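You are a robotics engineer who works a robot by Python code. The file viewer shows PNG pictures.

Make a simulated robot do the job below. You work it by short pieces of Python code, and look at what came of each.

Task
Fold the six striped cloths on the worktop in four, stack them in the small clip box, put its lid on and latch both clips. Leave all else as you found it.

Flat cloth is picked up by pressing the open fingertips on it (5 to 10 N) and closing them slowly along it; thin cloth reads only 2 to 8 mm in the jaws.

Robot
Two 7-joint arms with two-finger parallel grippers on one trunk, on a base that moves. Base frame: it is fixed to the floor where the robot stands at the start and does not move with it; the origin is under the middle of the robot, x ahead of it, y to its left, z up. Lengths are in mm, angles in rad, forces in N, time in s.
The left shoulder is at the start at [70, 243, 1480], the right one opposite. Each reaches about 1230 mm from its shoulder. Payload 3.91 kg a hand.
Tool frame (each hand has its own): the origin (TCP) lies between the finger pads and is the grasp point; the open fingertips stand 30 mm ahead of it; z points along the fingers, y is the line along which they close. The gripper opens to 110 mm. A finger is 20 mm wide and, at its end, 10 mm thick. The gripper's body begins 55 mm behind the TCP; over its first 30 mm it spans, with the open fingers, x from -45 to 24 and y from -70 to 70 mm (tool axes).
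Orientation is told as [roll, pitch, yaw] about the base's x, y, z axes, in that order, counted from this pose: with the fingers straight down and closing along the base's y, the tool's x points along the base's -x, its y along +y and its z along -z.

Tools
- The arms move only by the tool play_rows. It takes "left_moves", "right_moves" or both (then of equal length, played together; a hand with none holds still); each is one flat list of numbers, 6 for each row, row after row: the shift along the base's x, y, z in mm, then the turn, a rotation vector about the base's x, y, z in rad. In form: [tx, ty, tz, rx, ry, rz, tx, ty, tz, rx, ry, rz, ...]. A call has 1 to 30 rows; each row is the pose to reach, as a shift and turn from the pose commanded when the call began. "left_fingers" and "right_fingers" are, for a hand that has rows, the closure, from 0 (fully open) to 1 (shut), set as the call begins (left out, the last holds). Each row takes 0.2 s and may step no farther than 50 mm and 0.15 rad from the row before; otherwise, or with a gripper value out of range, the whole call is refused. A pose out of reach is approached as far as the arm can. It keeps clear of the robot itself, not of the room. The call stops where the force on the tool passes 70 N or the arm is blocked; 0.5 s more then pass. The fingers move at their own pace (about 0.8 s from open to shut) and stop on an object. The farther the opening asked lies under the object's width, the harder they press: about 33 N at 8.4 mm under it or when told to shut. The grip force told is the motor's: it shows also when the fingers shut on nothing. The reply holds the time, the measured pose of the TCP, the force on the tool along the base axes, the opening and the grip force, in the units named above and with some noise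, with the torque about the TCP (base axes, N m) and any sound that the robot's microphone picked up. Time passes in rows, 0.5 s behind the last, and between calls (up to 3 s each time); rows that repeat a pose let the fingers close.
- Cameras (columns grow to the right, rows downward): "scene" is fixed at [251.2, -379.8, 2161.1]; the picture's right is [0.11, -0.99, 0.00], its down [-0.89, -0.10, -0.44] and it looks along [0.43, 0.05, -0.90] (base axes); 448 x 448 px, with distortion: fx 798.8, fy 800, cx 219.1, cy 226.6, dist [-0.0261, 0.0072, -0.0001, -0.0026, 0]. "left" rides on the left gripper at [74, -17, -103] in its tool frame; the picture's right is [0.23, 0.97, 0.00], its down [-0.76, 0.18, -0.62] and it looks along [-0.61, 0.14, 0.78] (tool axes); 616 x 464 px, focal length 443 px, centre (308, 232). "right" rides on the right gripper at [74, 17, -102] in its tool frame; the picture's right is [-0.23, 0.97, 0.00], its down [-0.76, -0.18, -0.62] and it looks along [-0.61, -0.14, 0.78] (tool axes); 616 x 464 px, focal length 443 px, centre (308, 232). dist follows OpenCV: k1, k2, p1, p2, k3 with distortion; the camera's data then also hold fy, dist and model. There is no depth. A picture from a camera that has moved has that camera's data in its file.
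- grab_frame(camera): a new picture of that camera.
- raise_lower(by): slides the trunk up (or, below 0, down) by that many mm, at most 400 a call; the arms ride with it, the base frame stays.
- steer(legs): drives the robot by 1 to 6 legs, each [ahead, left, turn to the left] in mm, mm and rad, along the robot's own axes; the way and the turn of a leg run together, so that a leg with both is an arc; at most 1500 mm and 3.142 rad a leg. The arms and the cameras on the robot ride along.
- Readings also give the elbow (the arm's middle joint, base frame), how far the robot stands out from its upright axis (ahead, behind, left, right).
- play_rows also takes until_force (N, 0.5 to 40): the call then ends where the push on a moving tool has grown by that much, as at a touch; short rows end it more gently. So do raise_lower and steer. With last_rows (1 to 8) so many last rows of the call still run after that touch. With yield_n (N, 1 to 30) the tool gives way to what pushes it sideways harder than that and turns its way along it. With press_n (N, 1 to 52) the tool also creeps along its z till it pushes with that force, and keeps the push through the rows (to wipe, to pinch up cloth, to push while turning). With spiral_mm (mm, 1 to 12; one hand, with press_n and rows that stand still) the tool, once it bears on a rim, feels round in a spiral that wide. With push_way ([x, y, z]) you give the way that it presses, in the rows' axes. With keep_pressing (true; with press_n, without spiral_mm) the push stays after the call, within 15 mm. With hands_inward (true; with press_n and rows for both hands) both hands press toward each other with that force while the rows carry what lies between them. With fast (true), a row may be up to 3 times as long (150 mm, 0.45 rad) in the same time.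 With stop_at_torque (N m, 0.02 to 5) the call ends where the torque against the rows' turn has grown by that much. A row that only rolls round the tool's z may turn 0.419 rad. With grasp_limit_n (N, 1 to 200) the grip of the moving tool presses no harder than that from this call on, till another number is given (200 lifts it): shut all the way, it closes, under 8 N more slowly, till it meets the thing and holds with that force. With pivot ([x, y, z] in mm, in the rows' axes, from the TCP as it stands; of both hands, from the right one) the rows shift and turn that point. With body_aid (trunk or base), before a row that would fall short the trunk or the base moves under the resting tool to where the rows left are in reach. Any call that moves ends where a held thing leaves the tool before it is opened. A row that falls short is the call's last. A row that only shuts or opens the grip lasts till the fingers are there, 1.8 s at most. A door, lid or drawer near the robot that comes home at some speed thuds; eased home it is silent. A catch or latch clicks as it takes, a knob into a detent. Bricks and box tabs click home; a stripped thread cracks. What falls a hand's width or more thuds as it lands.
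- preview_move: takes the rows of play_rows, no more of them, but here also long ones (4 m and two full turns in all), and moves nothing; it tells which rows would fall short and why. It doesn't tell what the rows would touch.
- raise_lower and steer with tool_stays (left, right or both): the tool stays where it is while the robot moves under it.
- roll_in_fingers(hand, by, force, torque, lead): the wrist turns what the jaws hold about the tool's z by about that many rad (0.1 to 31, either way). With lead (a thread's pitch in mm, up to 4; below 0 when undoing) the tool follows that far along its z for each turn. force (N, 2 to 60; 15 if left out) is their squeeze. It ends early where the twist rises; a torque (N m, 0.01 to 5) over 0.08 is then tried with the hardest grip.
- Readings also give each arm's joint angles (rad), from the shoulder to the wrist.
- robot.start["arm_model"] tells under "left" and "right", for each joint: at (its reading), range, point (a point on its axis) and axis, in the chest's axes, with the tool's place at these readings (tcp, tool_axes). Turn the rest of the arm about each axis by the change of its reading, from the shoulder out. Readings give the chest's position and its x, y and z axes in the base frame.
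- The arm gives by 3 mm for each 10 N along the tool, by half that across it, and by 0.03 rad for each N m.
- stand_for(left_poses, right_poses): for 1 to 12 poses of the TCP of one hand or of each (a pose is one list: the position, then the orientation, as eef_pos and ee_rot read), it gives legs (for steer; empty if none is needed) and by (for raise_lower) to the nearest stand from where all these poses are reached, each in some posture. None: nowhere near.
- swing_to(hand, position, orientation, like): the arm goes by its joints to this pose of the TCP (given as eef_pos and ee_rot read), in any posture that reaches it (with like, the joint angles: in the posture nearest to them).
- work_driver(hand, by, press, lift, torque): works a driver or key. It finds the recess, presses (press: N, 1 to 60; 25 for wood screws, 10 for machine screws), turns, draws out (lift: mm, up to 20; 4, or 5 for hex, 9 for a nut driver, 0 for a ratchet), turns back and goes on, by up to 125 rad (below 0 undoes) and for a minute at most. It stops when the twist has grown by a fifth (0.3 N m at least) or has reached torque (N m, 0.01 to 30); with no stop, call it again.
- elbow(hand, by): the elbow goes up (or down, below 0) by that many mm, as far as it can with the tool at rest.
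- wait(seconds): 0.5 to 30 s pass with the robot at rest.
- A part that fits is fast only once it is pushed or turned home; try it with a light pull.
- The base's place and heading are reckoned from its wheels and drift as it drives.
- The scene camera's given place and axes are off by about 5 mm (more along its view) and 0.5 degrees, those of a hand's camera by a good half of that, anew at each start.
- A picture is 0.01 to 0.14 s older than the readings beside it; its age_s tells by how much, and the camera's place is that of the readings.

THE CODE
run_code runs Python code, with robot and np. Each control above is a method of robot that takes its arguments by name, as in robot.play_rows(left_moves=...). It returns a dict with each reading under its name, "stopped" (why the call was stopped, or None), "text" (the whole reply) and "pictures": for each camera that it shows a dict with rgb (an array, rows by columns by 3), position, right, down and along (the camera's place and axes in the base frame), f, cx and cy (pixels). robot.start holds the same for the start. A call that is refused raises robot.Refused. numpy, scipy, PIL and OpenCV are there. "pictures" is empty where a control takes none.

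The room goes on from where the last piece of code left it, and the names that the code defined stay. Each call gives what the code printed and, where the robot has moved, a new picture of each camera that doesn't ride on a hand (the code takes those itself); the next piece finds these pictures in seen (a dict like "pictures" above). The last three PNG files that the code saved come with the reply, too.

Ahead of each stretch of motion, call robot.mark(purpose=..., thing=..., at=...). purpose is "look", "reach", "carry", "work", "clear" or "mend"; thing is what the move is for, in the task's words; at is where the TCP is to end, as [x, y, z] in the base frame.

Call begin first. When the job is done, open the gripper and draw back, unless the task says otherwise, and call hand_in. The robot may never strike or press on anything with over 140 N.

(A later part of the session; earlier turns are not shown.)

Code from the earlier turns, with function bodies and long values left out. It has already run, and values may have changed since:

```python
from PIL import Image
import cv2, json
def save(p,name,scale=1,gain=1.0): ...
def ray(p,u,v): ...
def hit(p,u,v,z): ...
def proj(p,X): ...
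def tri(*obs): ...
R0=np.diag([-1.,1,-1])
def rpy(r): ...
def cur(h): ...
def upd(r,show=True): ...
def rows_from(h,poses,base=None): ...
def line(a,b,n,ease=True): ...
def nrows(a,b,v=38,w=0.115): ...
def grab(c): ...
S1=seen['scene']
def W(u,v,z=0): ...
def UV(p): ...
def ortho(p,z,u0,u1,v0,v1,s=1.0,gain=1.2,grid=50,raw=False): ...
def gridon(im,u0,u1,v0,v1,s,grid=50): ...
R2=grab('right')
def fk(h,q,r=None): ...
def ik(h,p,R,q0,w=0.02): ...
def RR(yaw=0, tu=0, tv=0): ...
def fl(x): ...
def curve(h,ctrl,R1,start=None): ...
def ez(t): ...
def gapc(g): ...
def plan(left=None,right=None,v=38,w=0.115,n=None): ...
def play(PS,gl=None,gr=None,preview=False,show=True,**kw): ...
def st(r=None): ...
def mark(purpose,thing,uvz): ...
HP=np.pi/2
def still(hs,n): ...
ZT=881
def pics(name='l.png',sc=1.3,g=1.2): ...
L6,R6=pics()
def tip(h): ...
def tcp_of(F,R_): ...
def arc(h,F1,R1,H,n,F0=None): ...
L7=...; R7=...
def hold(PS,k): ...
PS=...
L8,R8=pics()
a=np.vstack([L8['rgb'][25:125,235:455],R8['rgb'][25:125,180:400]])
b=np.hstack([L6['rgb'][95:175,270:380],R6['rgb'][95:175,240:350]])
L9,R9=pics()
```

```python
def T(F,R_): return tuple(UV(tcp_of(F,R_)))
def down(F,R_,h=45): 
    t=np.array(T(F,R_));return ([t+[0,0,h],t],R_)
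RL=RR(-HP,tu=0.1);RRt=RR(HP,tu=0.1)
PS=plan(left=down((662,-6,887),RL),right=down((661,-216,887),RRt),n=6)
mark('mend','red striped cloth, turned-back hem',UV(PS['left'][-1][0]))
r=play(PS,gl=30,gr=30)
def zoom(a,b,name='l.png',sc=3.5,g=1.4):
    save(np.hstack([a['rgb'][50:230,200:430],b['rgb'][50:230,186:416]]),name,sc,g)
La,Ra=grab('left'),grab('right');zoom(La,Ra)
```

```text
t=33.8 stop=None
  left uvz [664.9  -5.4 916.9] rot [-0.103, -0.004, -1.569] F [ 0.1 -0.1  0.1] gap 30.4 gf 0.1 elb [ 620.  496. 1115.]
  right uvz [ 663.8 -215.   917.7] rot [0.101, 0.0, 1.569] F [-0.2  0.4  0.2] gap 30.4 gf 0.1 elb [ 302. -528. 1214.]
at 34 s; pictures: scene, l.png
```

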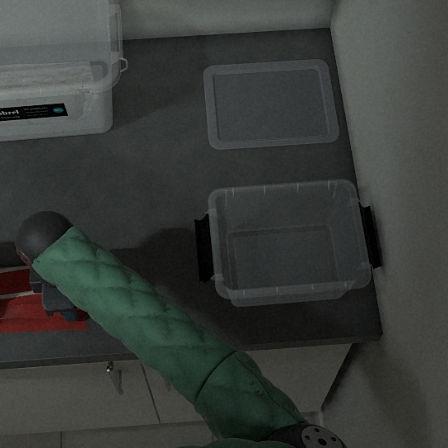

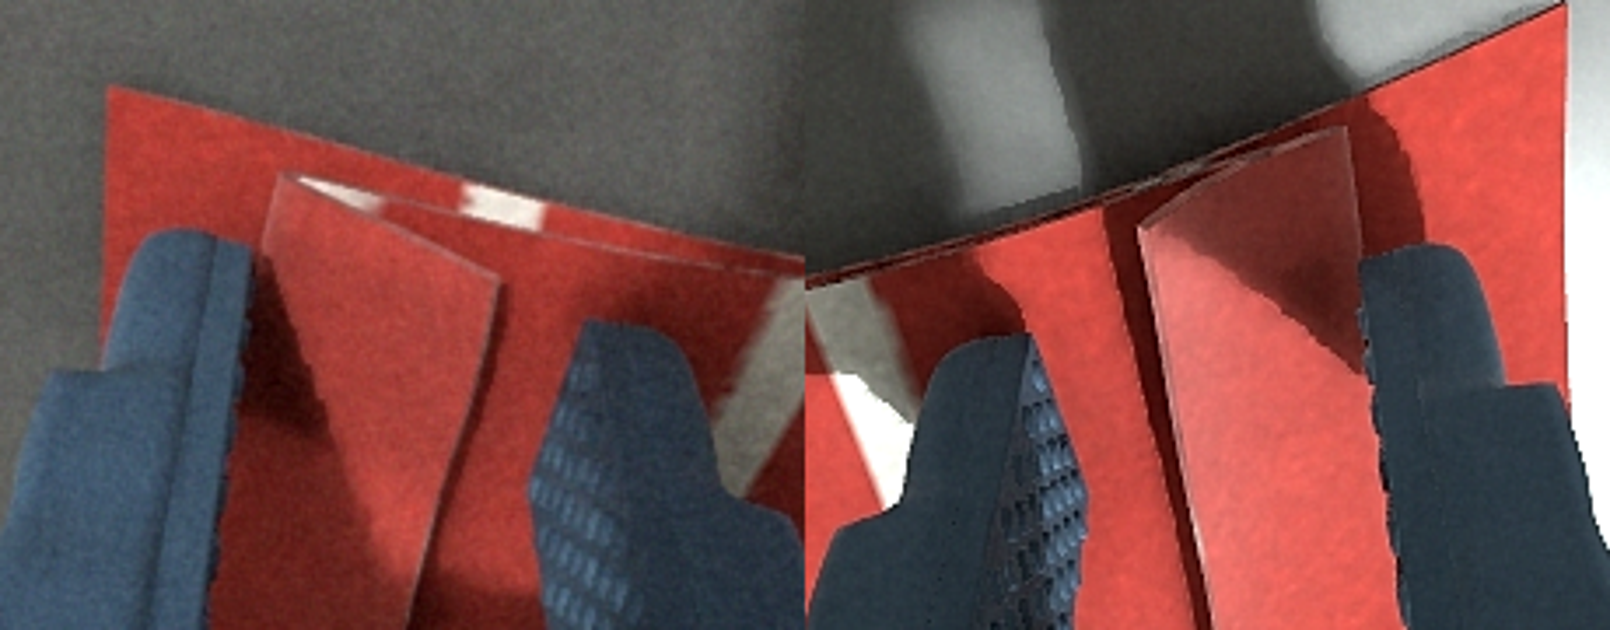

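```python
def zl(x,y): return (200+x/3.5,50+y/3.5)
def zr(x,y): return (186+(x-805)/3.5,50+y/3.5)
for nm,a,b in [('Lfree',(L8,235+487/6,25+256/6),(La,)+zl(498,278)),('Lapex',(L8,235+252/6,25+176/6),(La,)+zl(285,174)),('Llow',(L8,235+73/6,25+100/6),(La,)+zl(108,87)),
               ('Rfree',(R8,180+750/6,25+(843-600)/6),(Ra,)+zr(1141,229)),('Rapex',(R8,180+981/6,25+(765-600)/6),(Ra,)+zr(1345,127)),('Rlow',(R8,180+1215/6,25+(657-600)/6),(Ra,)+zr(1566,2))]:
    X,e=tri(a,b);print(nm,UV(X),e,UV(hit(b[0],b[1],b[2],882)),UV(hit(b[0],b[1],b[2],890)))
print(UV(La['position']),UV(Ra['position']))
# finger corners as seen
for p,f,pts in((La,zl,[(250,243),(585,322)]),(Ra,zr,[(1030,333),(1362,260)])):
    print([UV(hit(p,*f(*q),887)) for q in pts])
```

```text
Lfree [669.4  14.9 896.8] [0.4, 0.4] [670.9   8.  882. ] [670.2  11.5 890. ]
Lapex [649.   13.2 882.1] [0.7, 0.7] [649.2  12.5 882. ] [649.8  15.7 890. ]
Llow [631.6  16.2 880.2] [0.8, 0.8] [632.1  16.  882. ] [633.7  19.1 890. ]
Rfree [ 664.7 -235.9  900.2] [1.0, 1.0] [ 665.3 -229.4  882. ] [ 664.9 -232.7  890. ]
Rapex [ 645.2 -234.4  886.1] [0.9, 0.9] [ 644.6 -233.8  882. ] [ 645.3 -236.9  890. ]
Rlow [ 623.3 -238.6  881.6] [0.9, 0.9] [ 623.3 -239.6  882. ] [ 625.2 -242.3  890. ]
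[ 659.1   68.8 1019.9] [ 657.2 -287.4 1022.5]
[array([647.7,   7.3, 887. ]), array([679.3,   8.2, 887. ])]
[array([ 677.9, -224.4,  887. ]), array([ 645.8, -222.9,  887. ])]
at 34 s; pictures: none, as the robot has not moved
```

```python
PS=plan(left=([T((657,-6,887.5),RL)],RL),right=([T((654,-216,887.5),RRt)],RRt),n=2)
PS={h:ps+[ps[-1]]*2 for h,ps in PS.items()}
r=play(PS,gl=0,gr=0)
La,Ra=grab('left'),grab('right');zoom(La,Ra)
```

```text
t=35.1 stop=None
  left uvz [660.2  -5.7 917.5] rot [-0.099, 0.005, -1.569] F [ 0.1 -0.1  0.1] gap 1.8 gf 33.3 elb [ 620.  495. 1114.]
  right uvz [ 656.9 -216.2  918.6] rot [0.1, 0.002, 1.569] F [-0.8  0.6  3.7] gap 2.0 gf 33.2 elb [ 298. -532. 1219.]
at 35 s; pictures: scene, l.png
```

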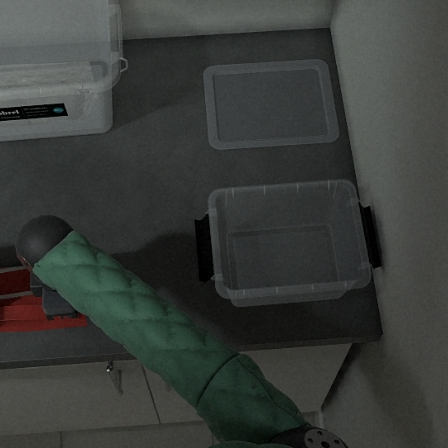

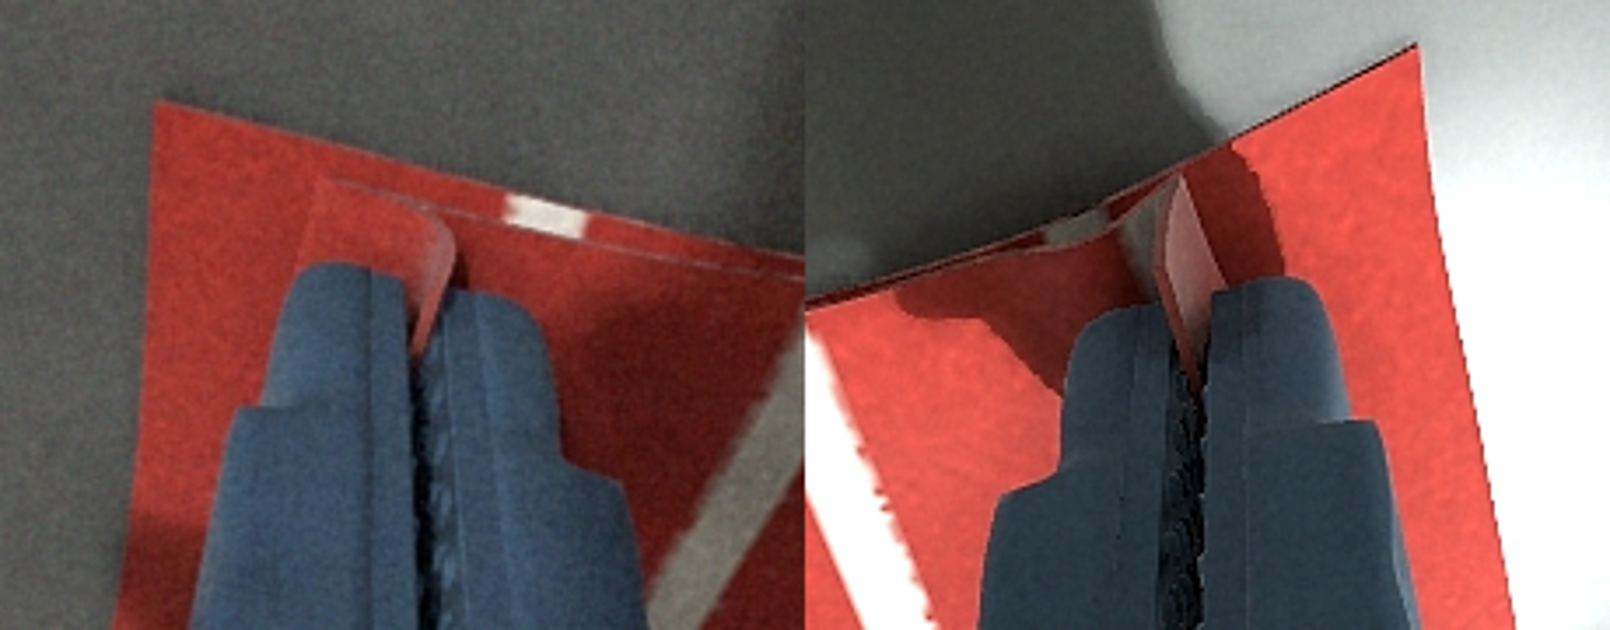

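```python
cl=UV(hit(La,*zl(155,101),ZT));cr=UV(hit(Ra,*zr(1417,44),ZT));print(cl,cr)
PS={'left':arc('left',(cl[0]+11,-4,895),RR(-HP,tu=-0.85),28,10),'right':arc('right',(cr[0]+17,-219,895),RR(HP,tu=-0.85),28,10)}
if 'every row' in play(PS,preview=True):
    mark('mend','red striped cloth, turned-back hem',UV(PS['left'][-1][0]))
    r=play(PS)
    La,Ra=pics()
```

```text
[631.6  15.2 881. ] [ 629.7 -240.3  881. ]
every row is in reach
t=37.5 stop=None
  left uvz [619.9  -4.2 915.8] rot [0.85, 0.003, -1.576] F [ 0.5 -0.5  0.1] gap 1.8 gf 33.0 elb [ 634.  467. 1125.]
  right uvz [ 623.9 -218.6  913.3] rot [-0.852, 0.007, 1.574] F [ 0.5 -1.   0.3] gap 1.8 gf 33.2 elb [ 161. -546. 1245.]
at 38 s; pictures: scene, l.png
```

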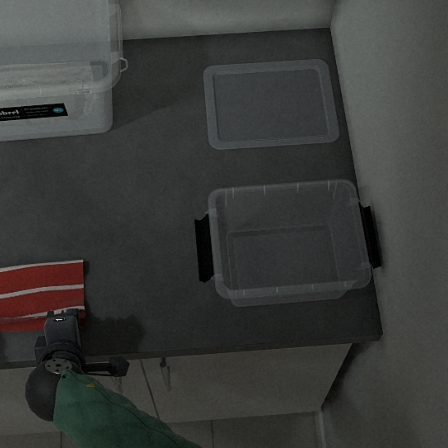

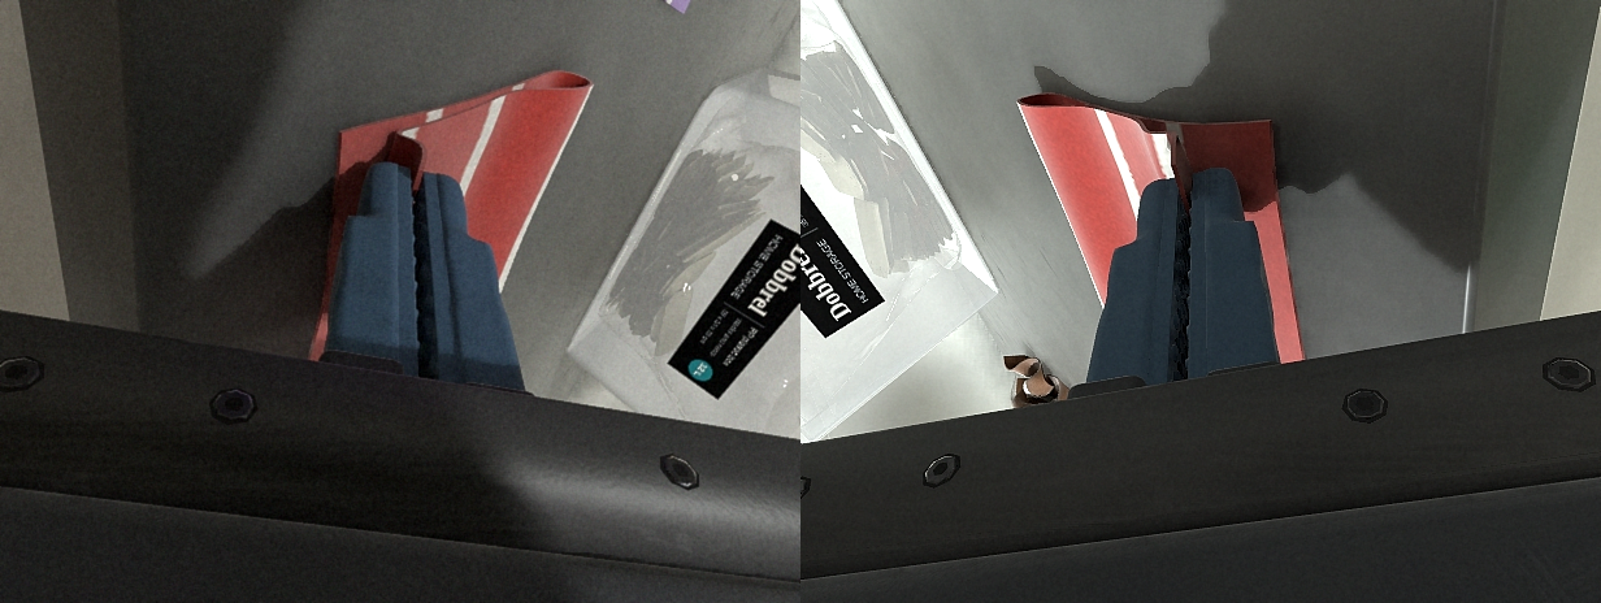

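```python
zoom(La,Ra)
print(UV(hit(La,339/1.3,130/1.3,ZT)),UV(hit(Ra,1271/1.3-616,120/1.3,ZT)),tip('left'),tip('right'))
```

```text
[630.6  14.5 881. ] [ 629.8 -239.4  881. ] [642.4  -4.3 896. ] [ 646.5 -218.7  893.5]
at 38 s; pictures: l.png
```

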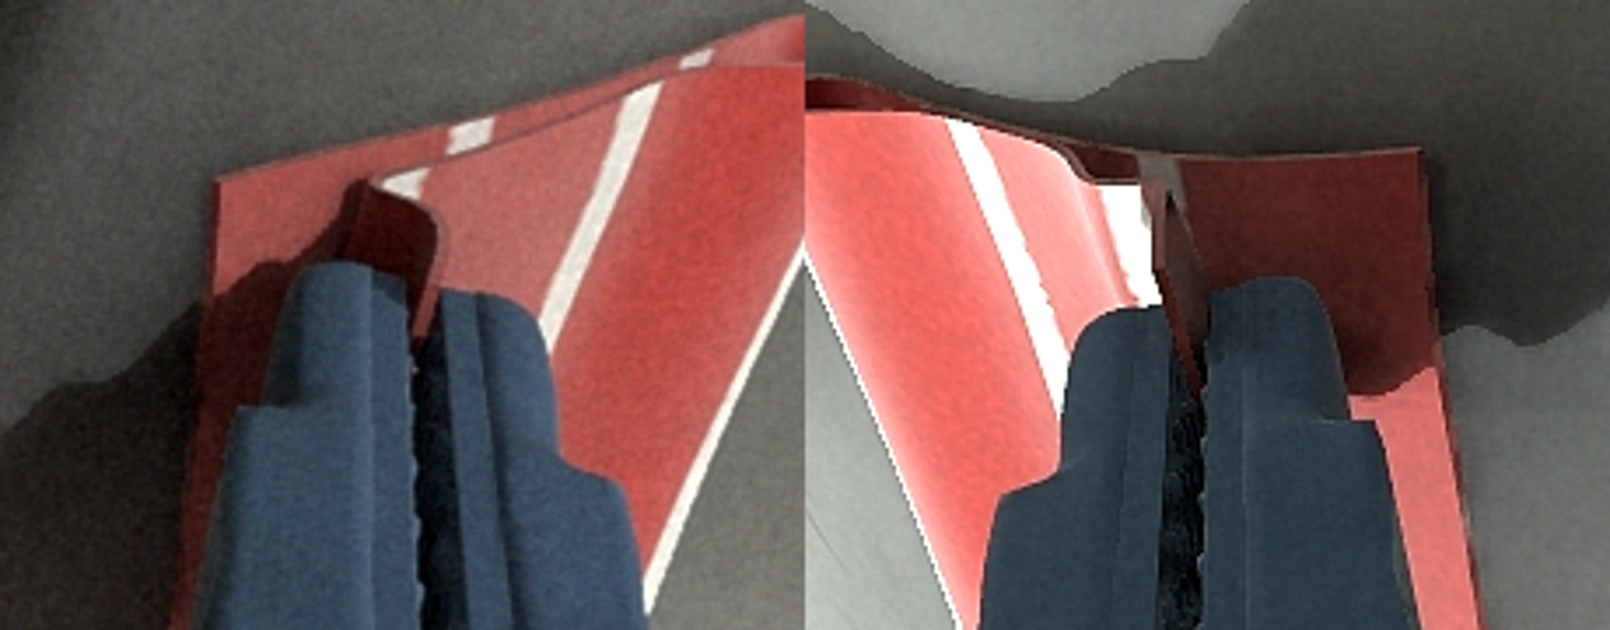

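```python
def seq(h,keys,yaw):
    return [(tcp_of(F,RR(yaw,tu=tu)),RR(yaw,tu=tu)) for F,tu in keys]
PS={}
for h,yaw,dv in(('left',-HP,1),('right',HP,-1)):
    u,v,z=tip(h)
    keys=[((u,v,z),-.85),((u,v,z),-.85),((u-5,v,894),-.74),((u-14,v,892),-.62),((u-25,v,890),-.5),((u-37,v,889),-.38),((u-47,v,895),-.27),
          ((u-50,v+3*dv,915),-.17),((u-42,v+9*dv,945),-.1),((u-25,v+16*dv,980),-.04),((u-5,v+22*dv,1010),0),((u+10,v+26*dv,1030),0)]
    PS[h]=seq(h,keys,yaw)
mark('clear','red striped cloth',UV(PS['left'][-1][0]))
r=play(PS,gl=12,gr=12)
La,Ra=pics()
save(np.hstack([ortho(La,ZT,560,860,-300,80,2),ortho(Ra,ZT,560,860,-300,80,2,1.0)]),'a.png')
# box rim by triangulation
save(np.hstack([S1['rgb'][165:320,185:395],]),'b.png',6,2)
```

```text
t=40.6 stop=None
  left uvz [ 651.4   22.2 1059.8] rot [0.002, 0.002, -1.569] F [0.1 0.2 0.1] gap 11.8 gf 0.1 elb [ 668.  521. 1180.]
  right uvz [ 656.3 -245.  1060.6] rot [0.0, -0.002, 1.567] F [-0.1  0.2  0. ] gap 12.0 gf 0.0 elb [ 286. -580. 1325.]
at 41 s; pictures: scene, l.png, a.png, b.png
```

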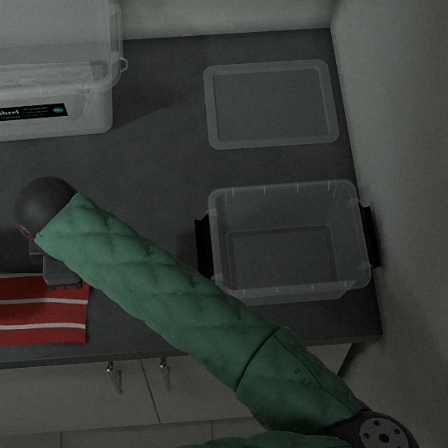

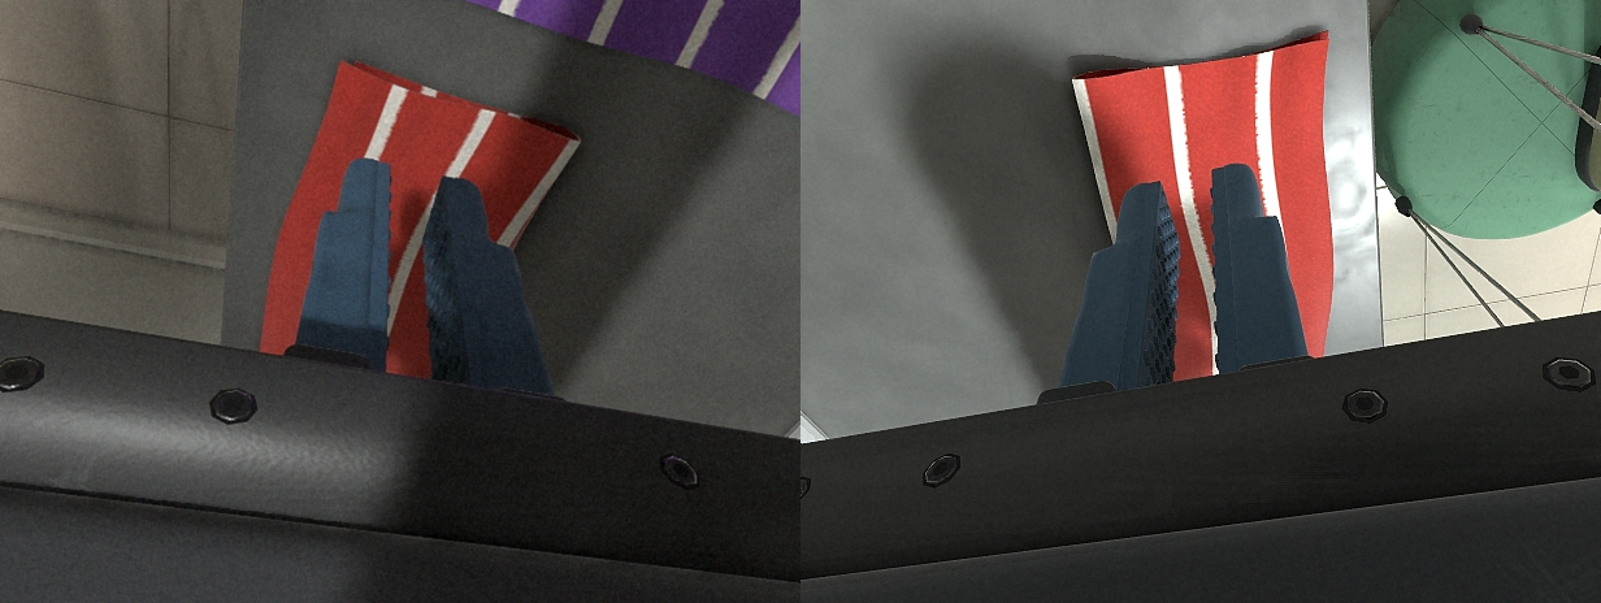

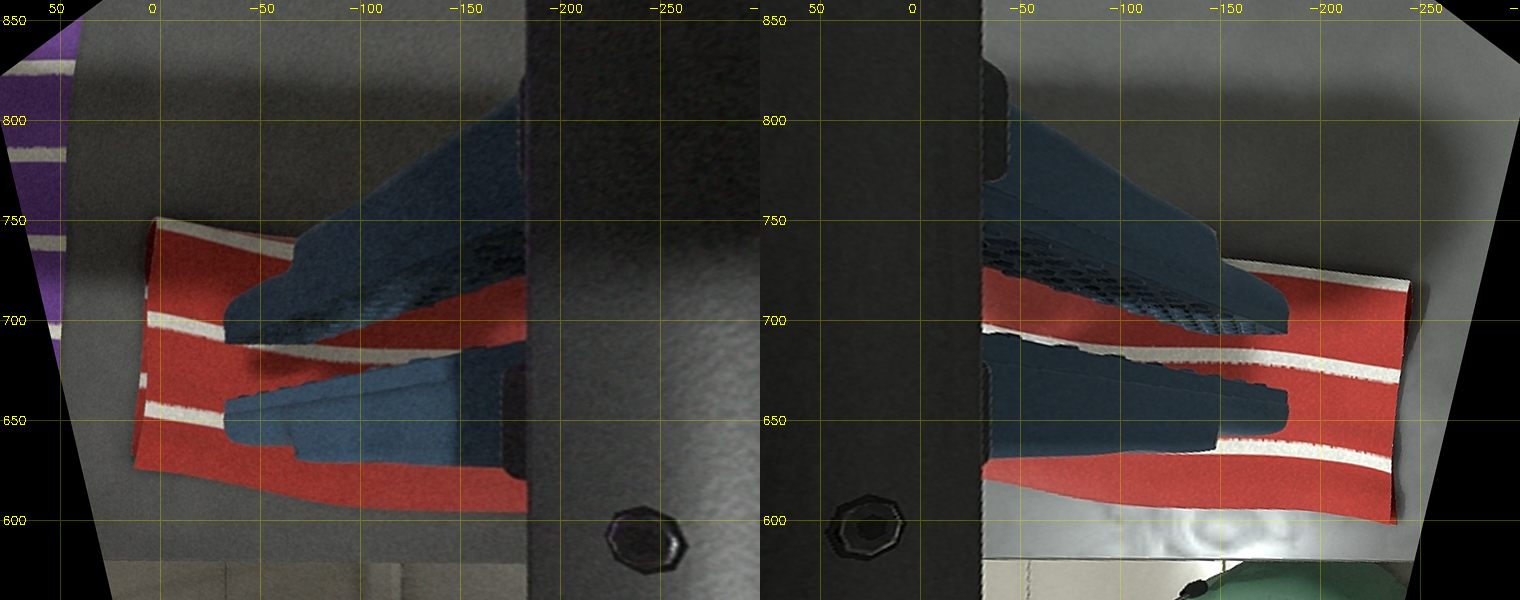

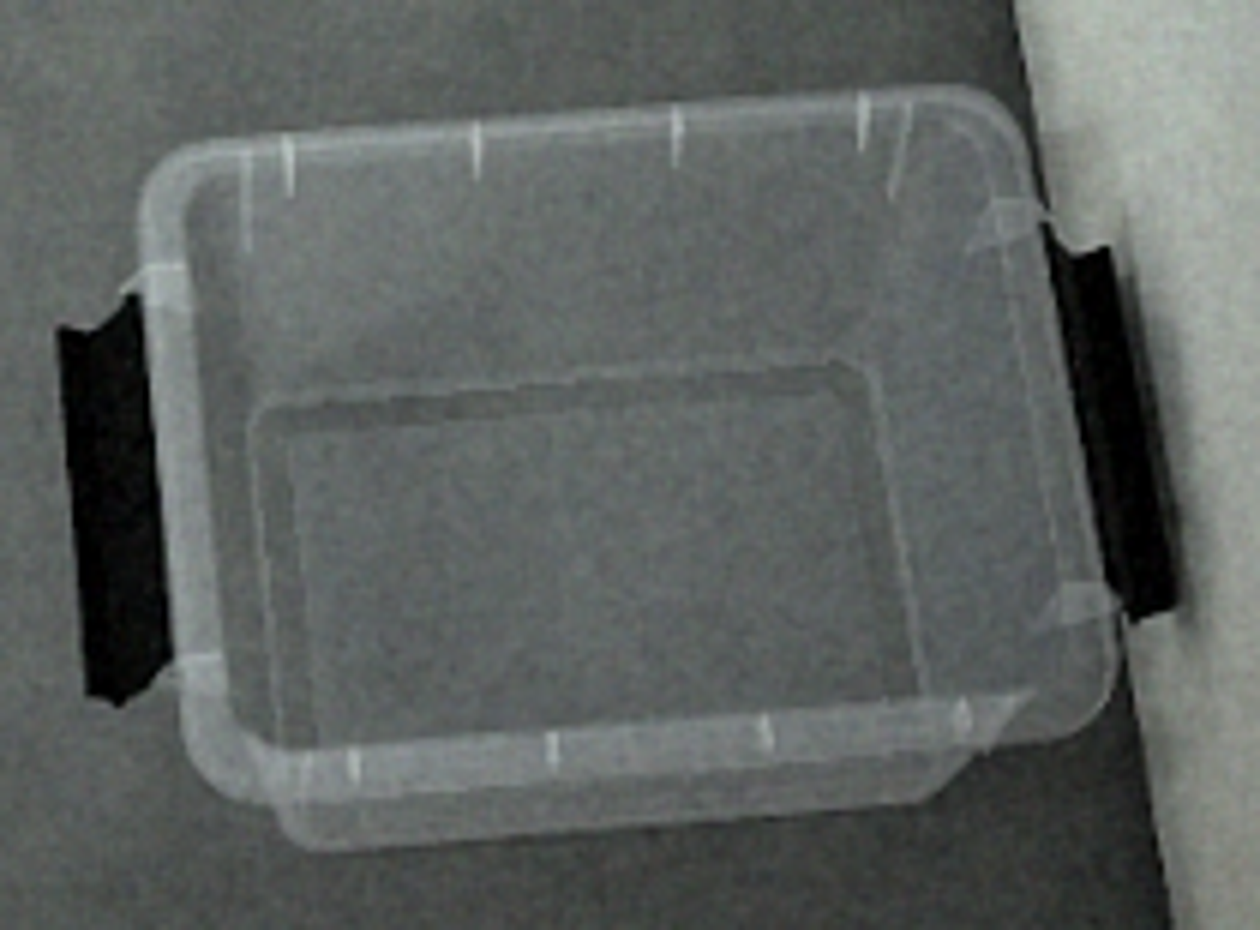

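```python
def sb(x,y): return (185+(x+0.5)/6-0.5,165+(y+0.5)/6-0.5)
base=np.array([UV(hit(S1,*sb(*q),882)) for q in [(248,403),(872,353),(288,855),(937,800)]]);print(base,base.mean(0))
for z in(980,990,1000,1010,1020):
    rim=np.array([UV(hit(S1,*sb(*q),z)) for q in [(134,148),(1015,80),(190,808),(1130,730)]])
    inn=np.array([UV(hit(S1,*sb(*q),z)) for q in [(180,168),(985,108),(232,750),(1072,690)]])
    print(z,rim.mean(0),'rim',(rim[2:,0].mean(),rim[:2,0].mean(),rim[[0,2],1].mean(),rim[[1,3],1].mean()),'inner',inn[2:,0].mean().round(),inn[:2,0].mean().round(),inn[[0,2],1].mean().round(),inn[[1,3],1].mean().round())
print('lid',[UV(hit(S1,u/2,v/2,890)) for u,v in [(405,132),(653,116),(421,301),(681,288)]])
X,e=tri((S1,)+sb(118,708),(R2,652/2,553/2));print(UV(X),e)
print(UV(hit(R2,515/2,400/2,882)),UV(hit(S1,89,205,881)),UV(hit(S1,86.5,337.5,881)))
```

```text
[[ 786.8 -477.5  882. ]
 [ 789.3 -664.2  882. ]
 [ 644.8 -477.7  882. ]
 [ 647.2 -663.6  882. ]] [ 717.  -570.8  882. ]
980 [ 724.2 -573.1  980. ] rim (np.float64(625.3898426873991), np.float64(823.007791722564), np.float64(-448.0681051048764), np.float64(-698.1870870134156)) inner 639.0 815.0 -460.0 -686.0
990 [ 719.6 -571.8  990. ] rim (np.float64(621.593896959154), np.float64(817.5386773461504), np.float64(-447.82645284940884), np.float64(-695.8277564757658)) inner 635.0 810.0 -460.0 -684.0
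1000 [ 714.9 -570.5 1000. ] rim (np.float64(617.7979512309089), np.float64(812.0695629697368), np.float64(-447.5848005939414), np.float64(-693.4684259381161)) inner 632.0 804.0 -460.0 -682.0
1010 [ 710.3 -569.2 1010. ] rim (np.float64(614.0020055026637), np.float64(806.6004485933234), np.float64(-447.3431483384738), np.float64(-691.1090954004663)) inner 628.0 799.0 -459.0 -680.0
1020 [ 705.7 -567.9 1020. ] rim (np.float64(610.2060597744185), np.float64(801.13133421691), np.float64(-447.1014960830062), np.float64(-688.7497648628166)) inner 624.0 794.0 -459.0 -677.0
lid [array([1145.5, -459.9,  890. ]), array([1147.1, -705.7,  890. ]), array([ 951.5, -461.8,  890. ]), array([ 947.7, -704.9,  890. ])]
[ 665.6 -435.8  946.8] [3.9, 3.9]
[ 638.8 -483.   882. ] [ 859.1 -235.4  881. ] [ 609.8 -230.2  881. ]
at 41 s; pictures: none, as the robot has not moved
```

```python
Rg=RR(-0.118)
PS=plan(left=([(740,320,1150)],RR(-HP)),right=down((673,-117,893),Rg,110))
if 'every row' in play(PS,preview=True):
    mark('reach','red striped cloth, middle line',UV(PS['right'][-1][0]))
    r=play(PS,gl=70,gr=40)
    La,Ra=pics();Lp=La
    save(np.hstack([ortho(La,ZT,560,900,-20,360,2),ortho(Ra,ZT,560,900,-300,80,2,1.0)]),'a.png')
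```

```text
every row is in reach
t=44.7 stop=None
  left uvz [ 741.1  320.1 1149.8] rot [0.0, 0.003, -1.569] F [-0.1  0.   0. ] gap 69.8 gf 0.1 elb [ 576.  793. 1293.]
  right uvz [ 672.6 -117.2  923.4] rot [0.002, 0.004, -0.12] F [-0.2  0.1  0.1] gap 39.8 gf 0.0 elb [ 276. -429. 1086.]
at 45 s; pictures: scene, l.png, a.png
```

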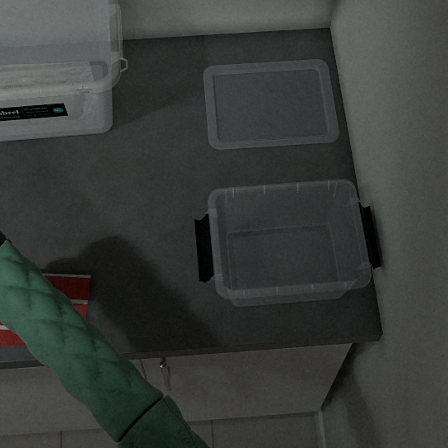

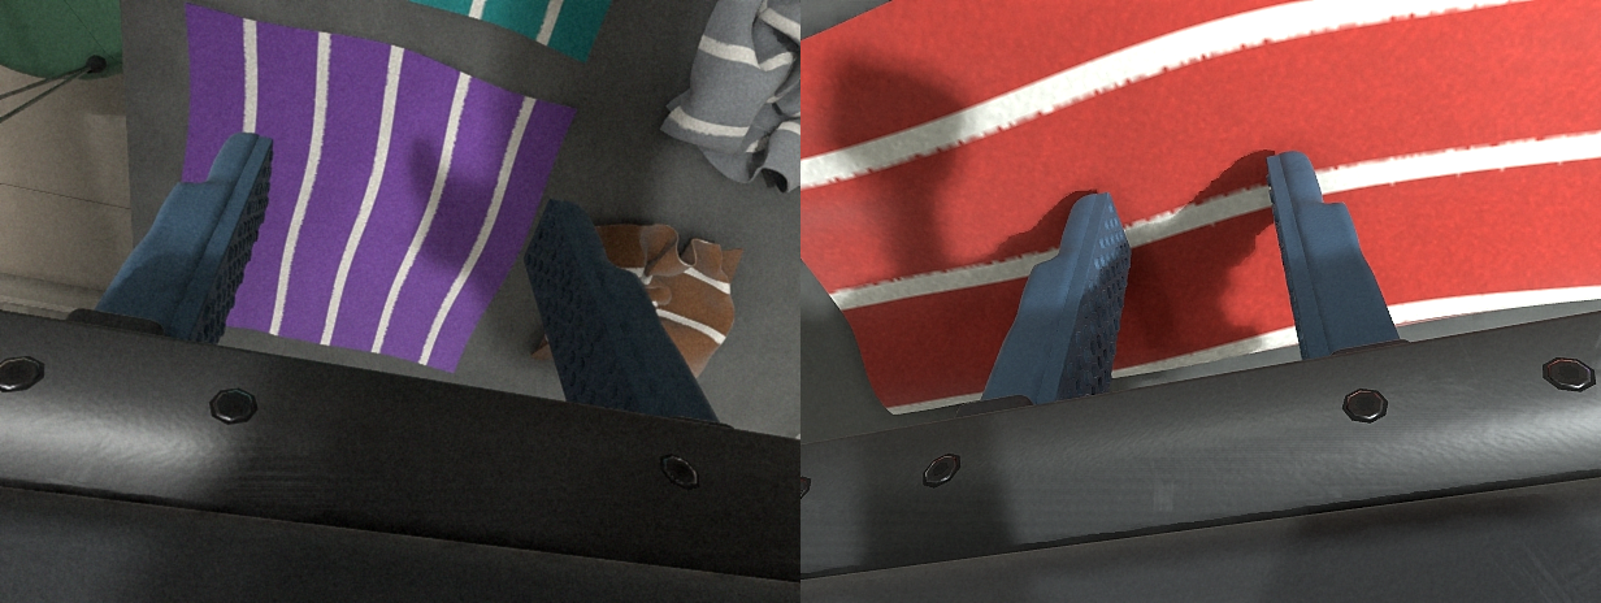

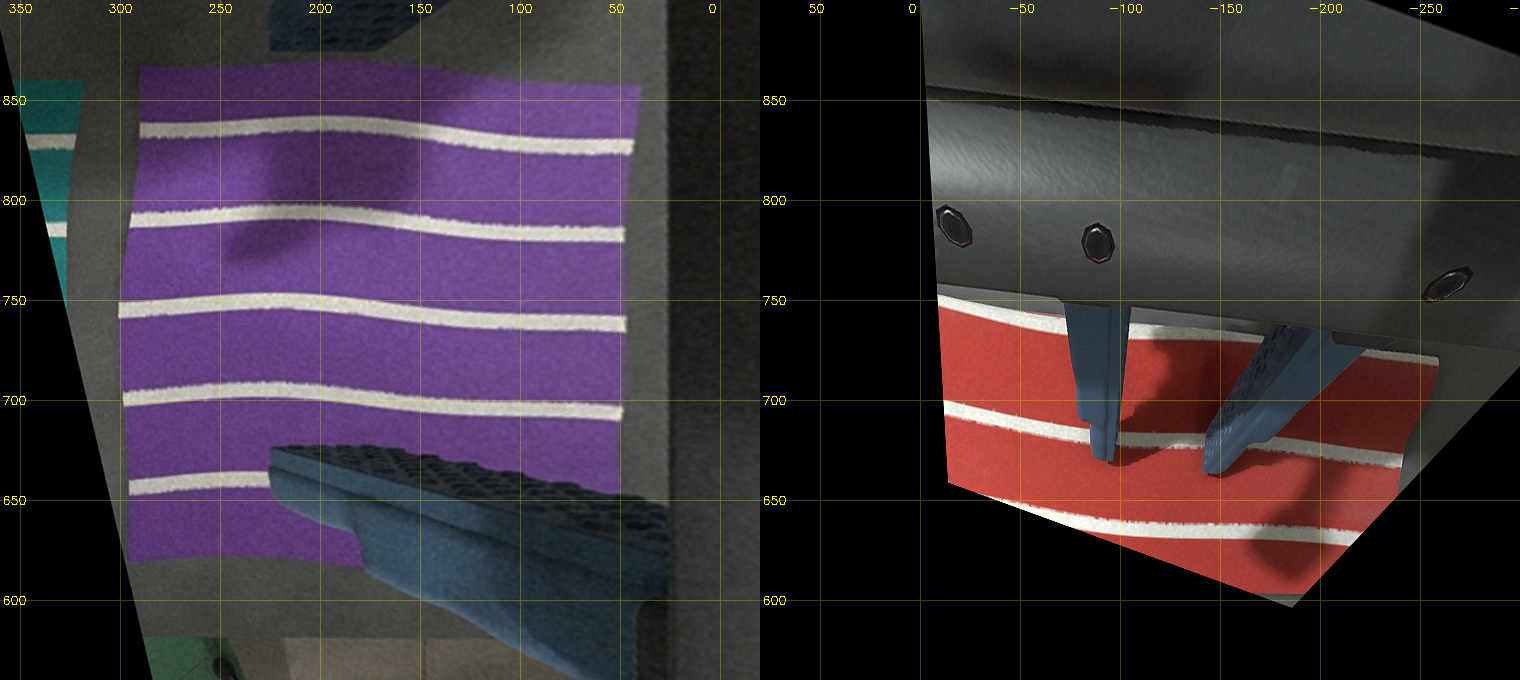

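```python
mark('work','red striped cloth, pinch the middle line',(671,-117,913))
ps=[(W(671,-117,919),Rg)]*5
r=play({'right':ps},press_n=8)
r=play(still(('right',),3),gr=0,press_n=8,grasp_limit_n=25)
Ra=grab('right');save(Ra,'r.png',2,1.1)
```

```text
t=45.9 stop=None
  left uvz [ 740.9  320.1 1149.8] rot [0.0, 0.003, -1.569] F [ 0.1 -0.   0.1] gap 69.8 gf 0.1 elb [ 576.  793. 1293.]
  right uvz [ 671.5 -117.1  912. ] rot [0.0, -0.004, -0.112] F [-0.6 -1.4  8.7] gap 39.8 gf 0.0 elb [ 272. -427. 1085.]
t=47.9 stop=None
  left uvz [ 741.1  320.3 1149.8] rot [0.0, 0.003, -1.569] F [0. 0. 0.] gap 69.8 gf 0.0 elb [ 576.  793. 1293.]
  right uvz [ 671.6 -116.9  912. ] rot [0.002, -0.005, -0.113] F [-0.4  0.6  8.9] gap 3.6 gf 33.5 elb [ 272. -427. 1084.]
at 48 s; pictures: scene, r.png
```

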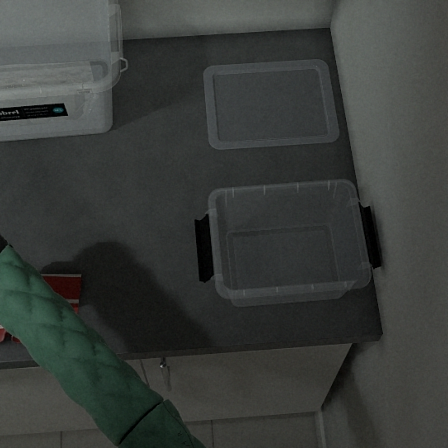

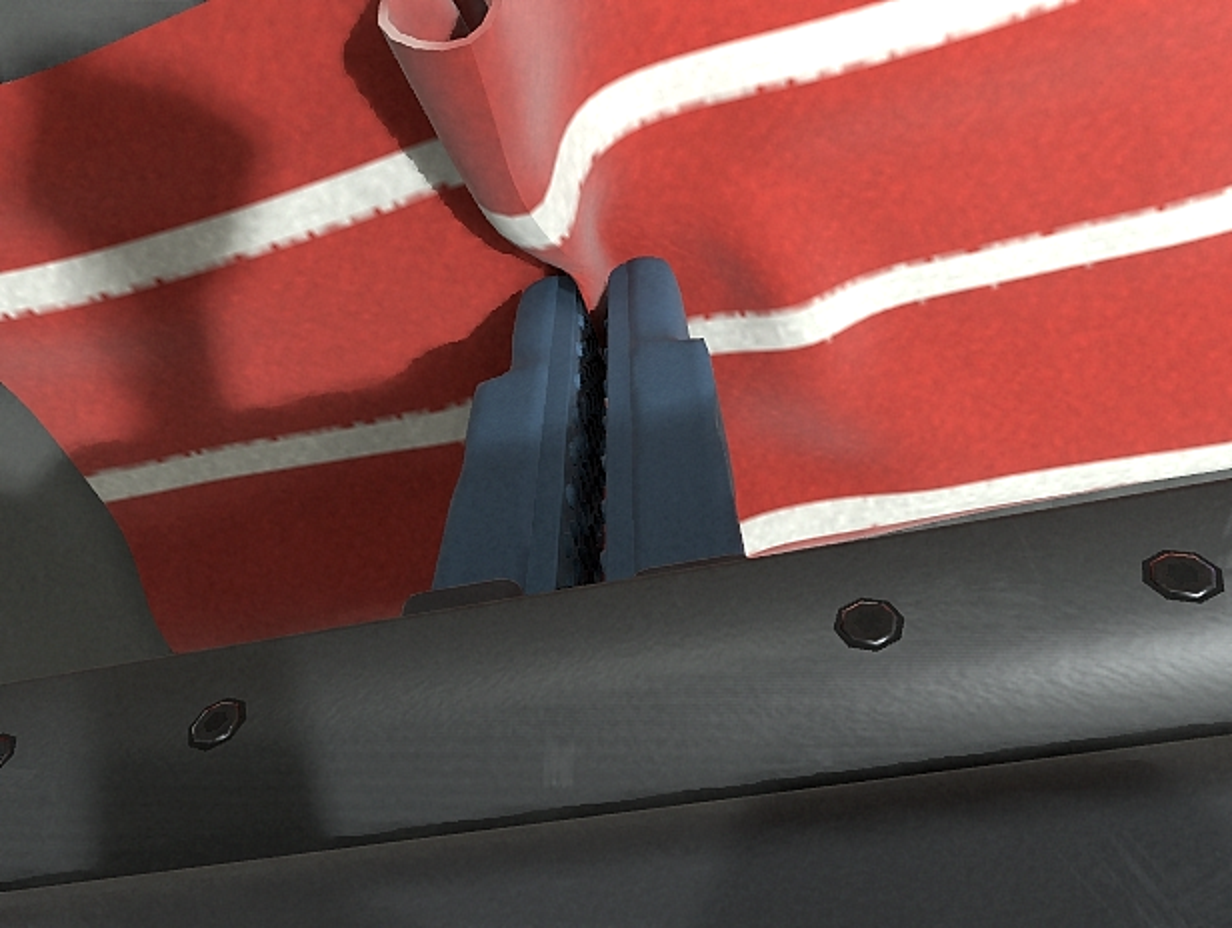

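```python
R1=RR(0)
PS=plan(right=([(671,-117,1080),(671,-117,1170),(700,-330,1170)],R1),v=30)
mark('work','red striped cloth, second fold by lifting its middle',UV(PS['right'][-1][0]))
r=play(PS)
Ra=grab('right');save(Ra,'r.png',2,1.1)
save(grab('scene')['rgb'][130:380,0:300],'s.png',4,1.8)
```

```text
t=51.3 stop=None
  left uvz [ 741.3  319.3 1149.8] rot [0.0, 0.003, -1.569] F [-0.1  0.1  0.1] gap 69.8 gf 0.0 elb [ 575.  795. 1296.]
  right uvz [ 700.2 -330.2 1167.3] rot [-0.003, -0.002, -0.002] F [0.  0.2 0.1] gap 3.6 gf 32.8 elb [ 274. -600. 1413.]
at 52 s; pictures: scene, r.png, s.png
```

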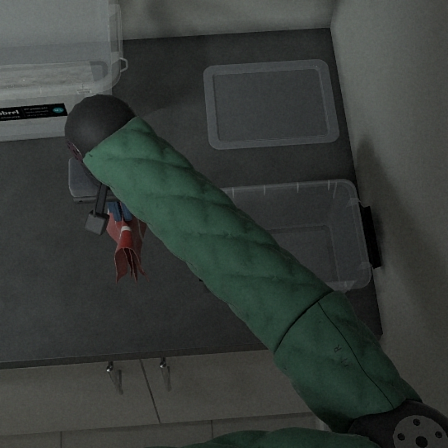

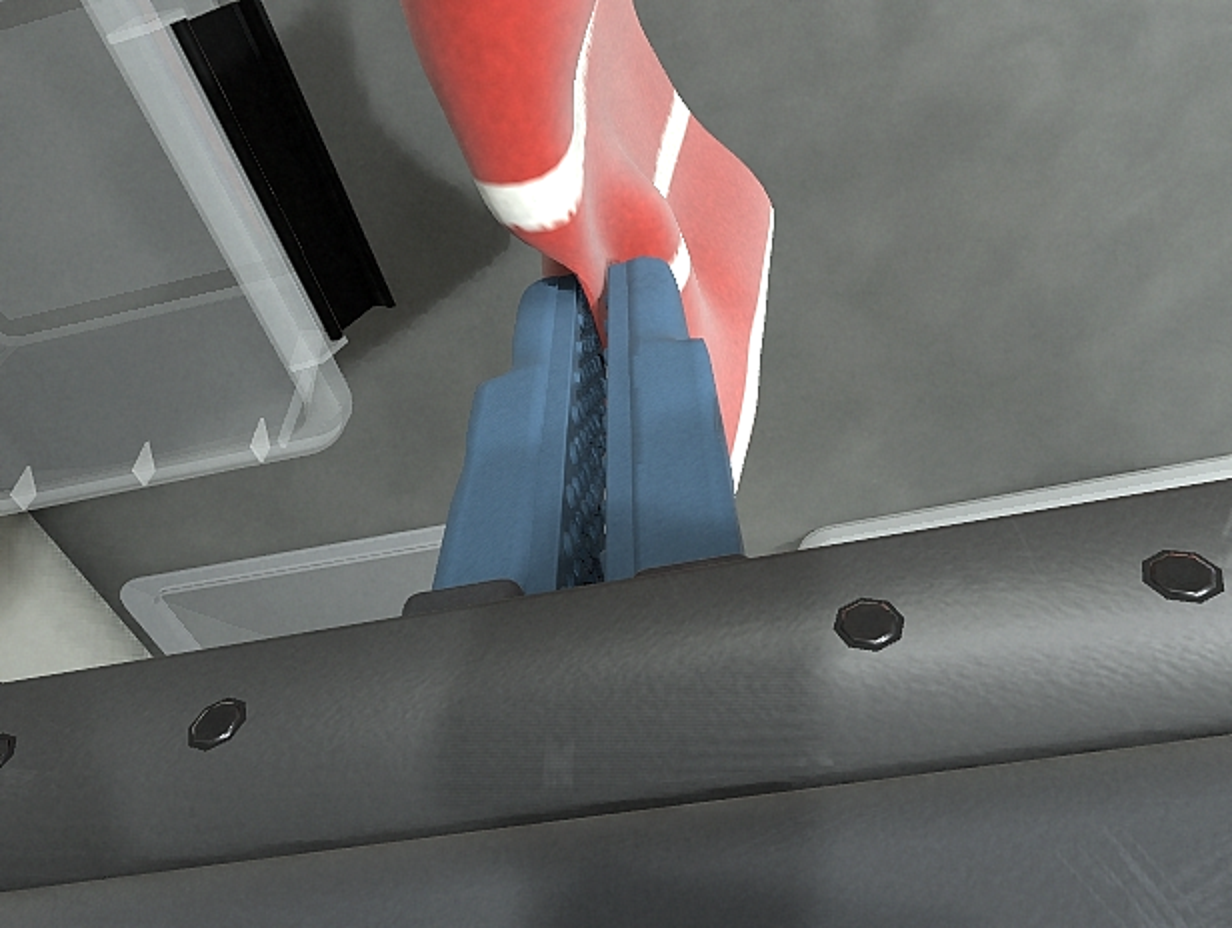

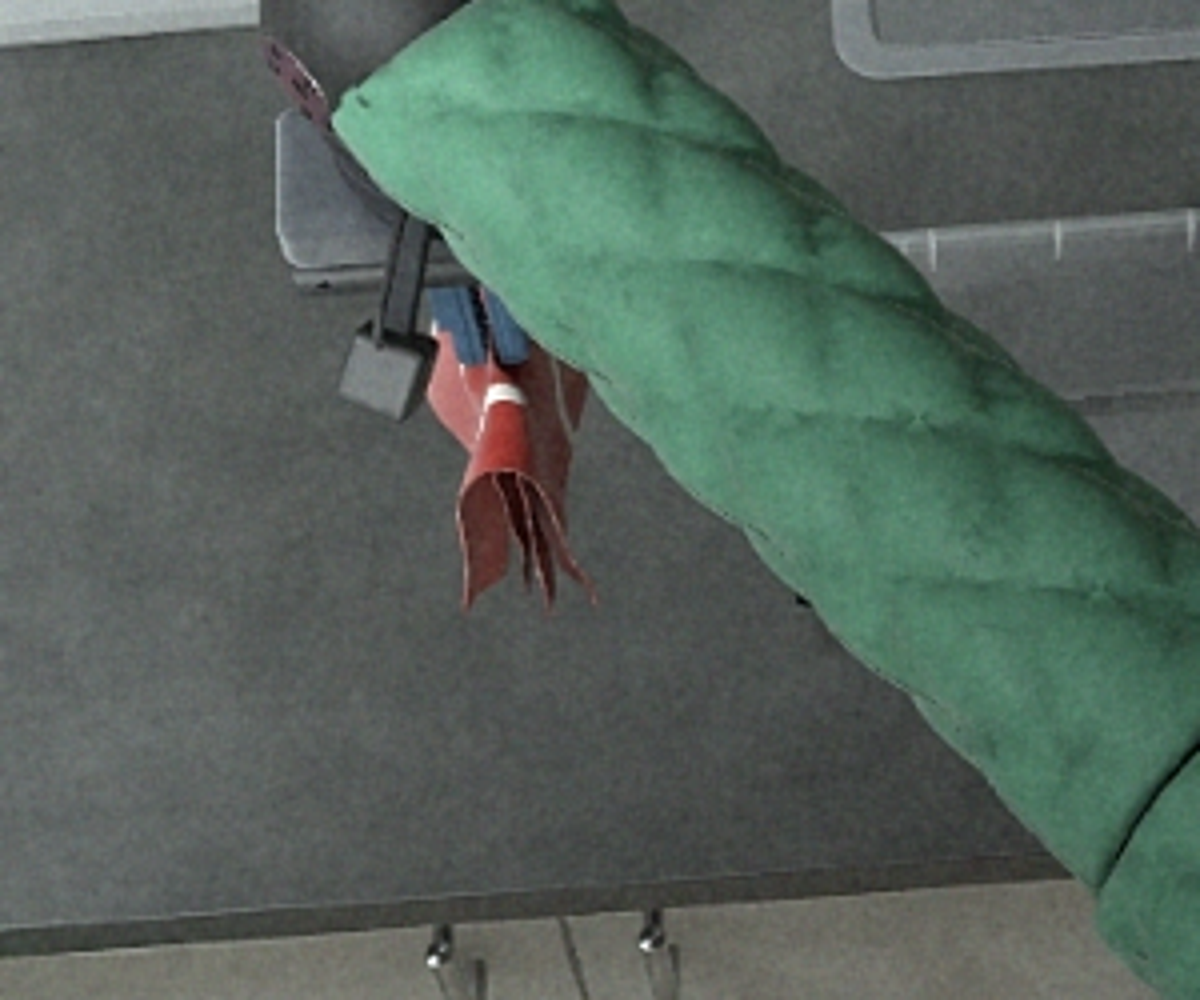

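```python
Rb1=Ra
save(np.hstack([ortho(Ra,997,600,860,-720,-380,2.2,1.0,grid=20),ortho(S1,997,600,860,-720,-380,2.2,2,grid=20)]),'a.png')
save(np.hstack([ortho(Ra,882,600,860,-720,-380,2.2,1.0,grid=20),ortho(S1,882,600,860,-720,-380,2.2,2,grid=20)]),'b.png')
Sx=grab('scene');p,R_=cur('right');M=R_.as_matrix()@R0
im=np.array(Image.fromarray(np.clip(Sx['rgb']*1.8,0,255).astype(np.uint8)).resize((448*6,448*6),Image.BICUBIC))
for y in(50,55,60,70):
    for (x,z) in((24,-55),(24,-85),(-45,-85)):
        q=proj(Sx,p+M@np.array([x,y,z]))[0]*6+2.5;cv2.circle(im,tuple(int(a) for a in q),2,(255,255,0),-1)
for X in[(0,0,30),(74,17,-102)]:
    q=proj(Sx,p+M@np.array(X))[0]*6+2.5;cv2.circle(im,tuple(int(a) for a in q),3,(0,255,255),-1)
save(im[850:1750,300:1100],'c.png')
```

```text
at 53 s; pictures: a.png, b.png, c.png
```

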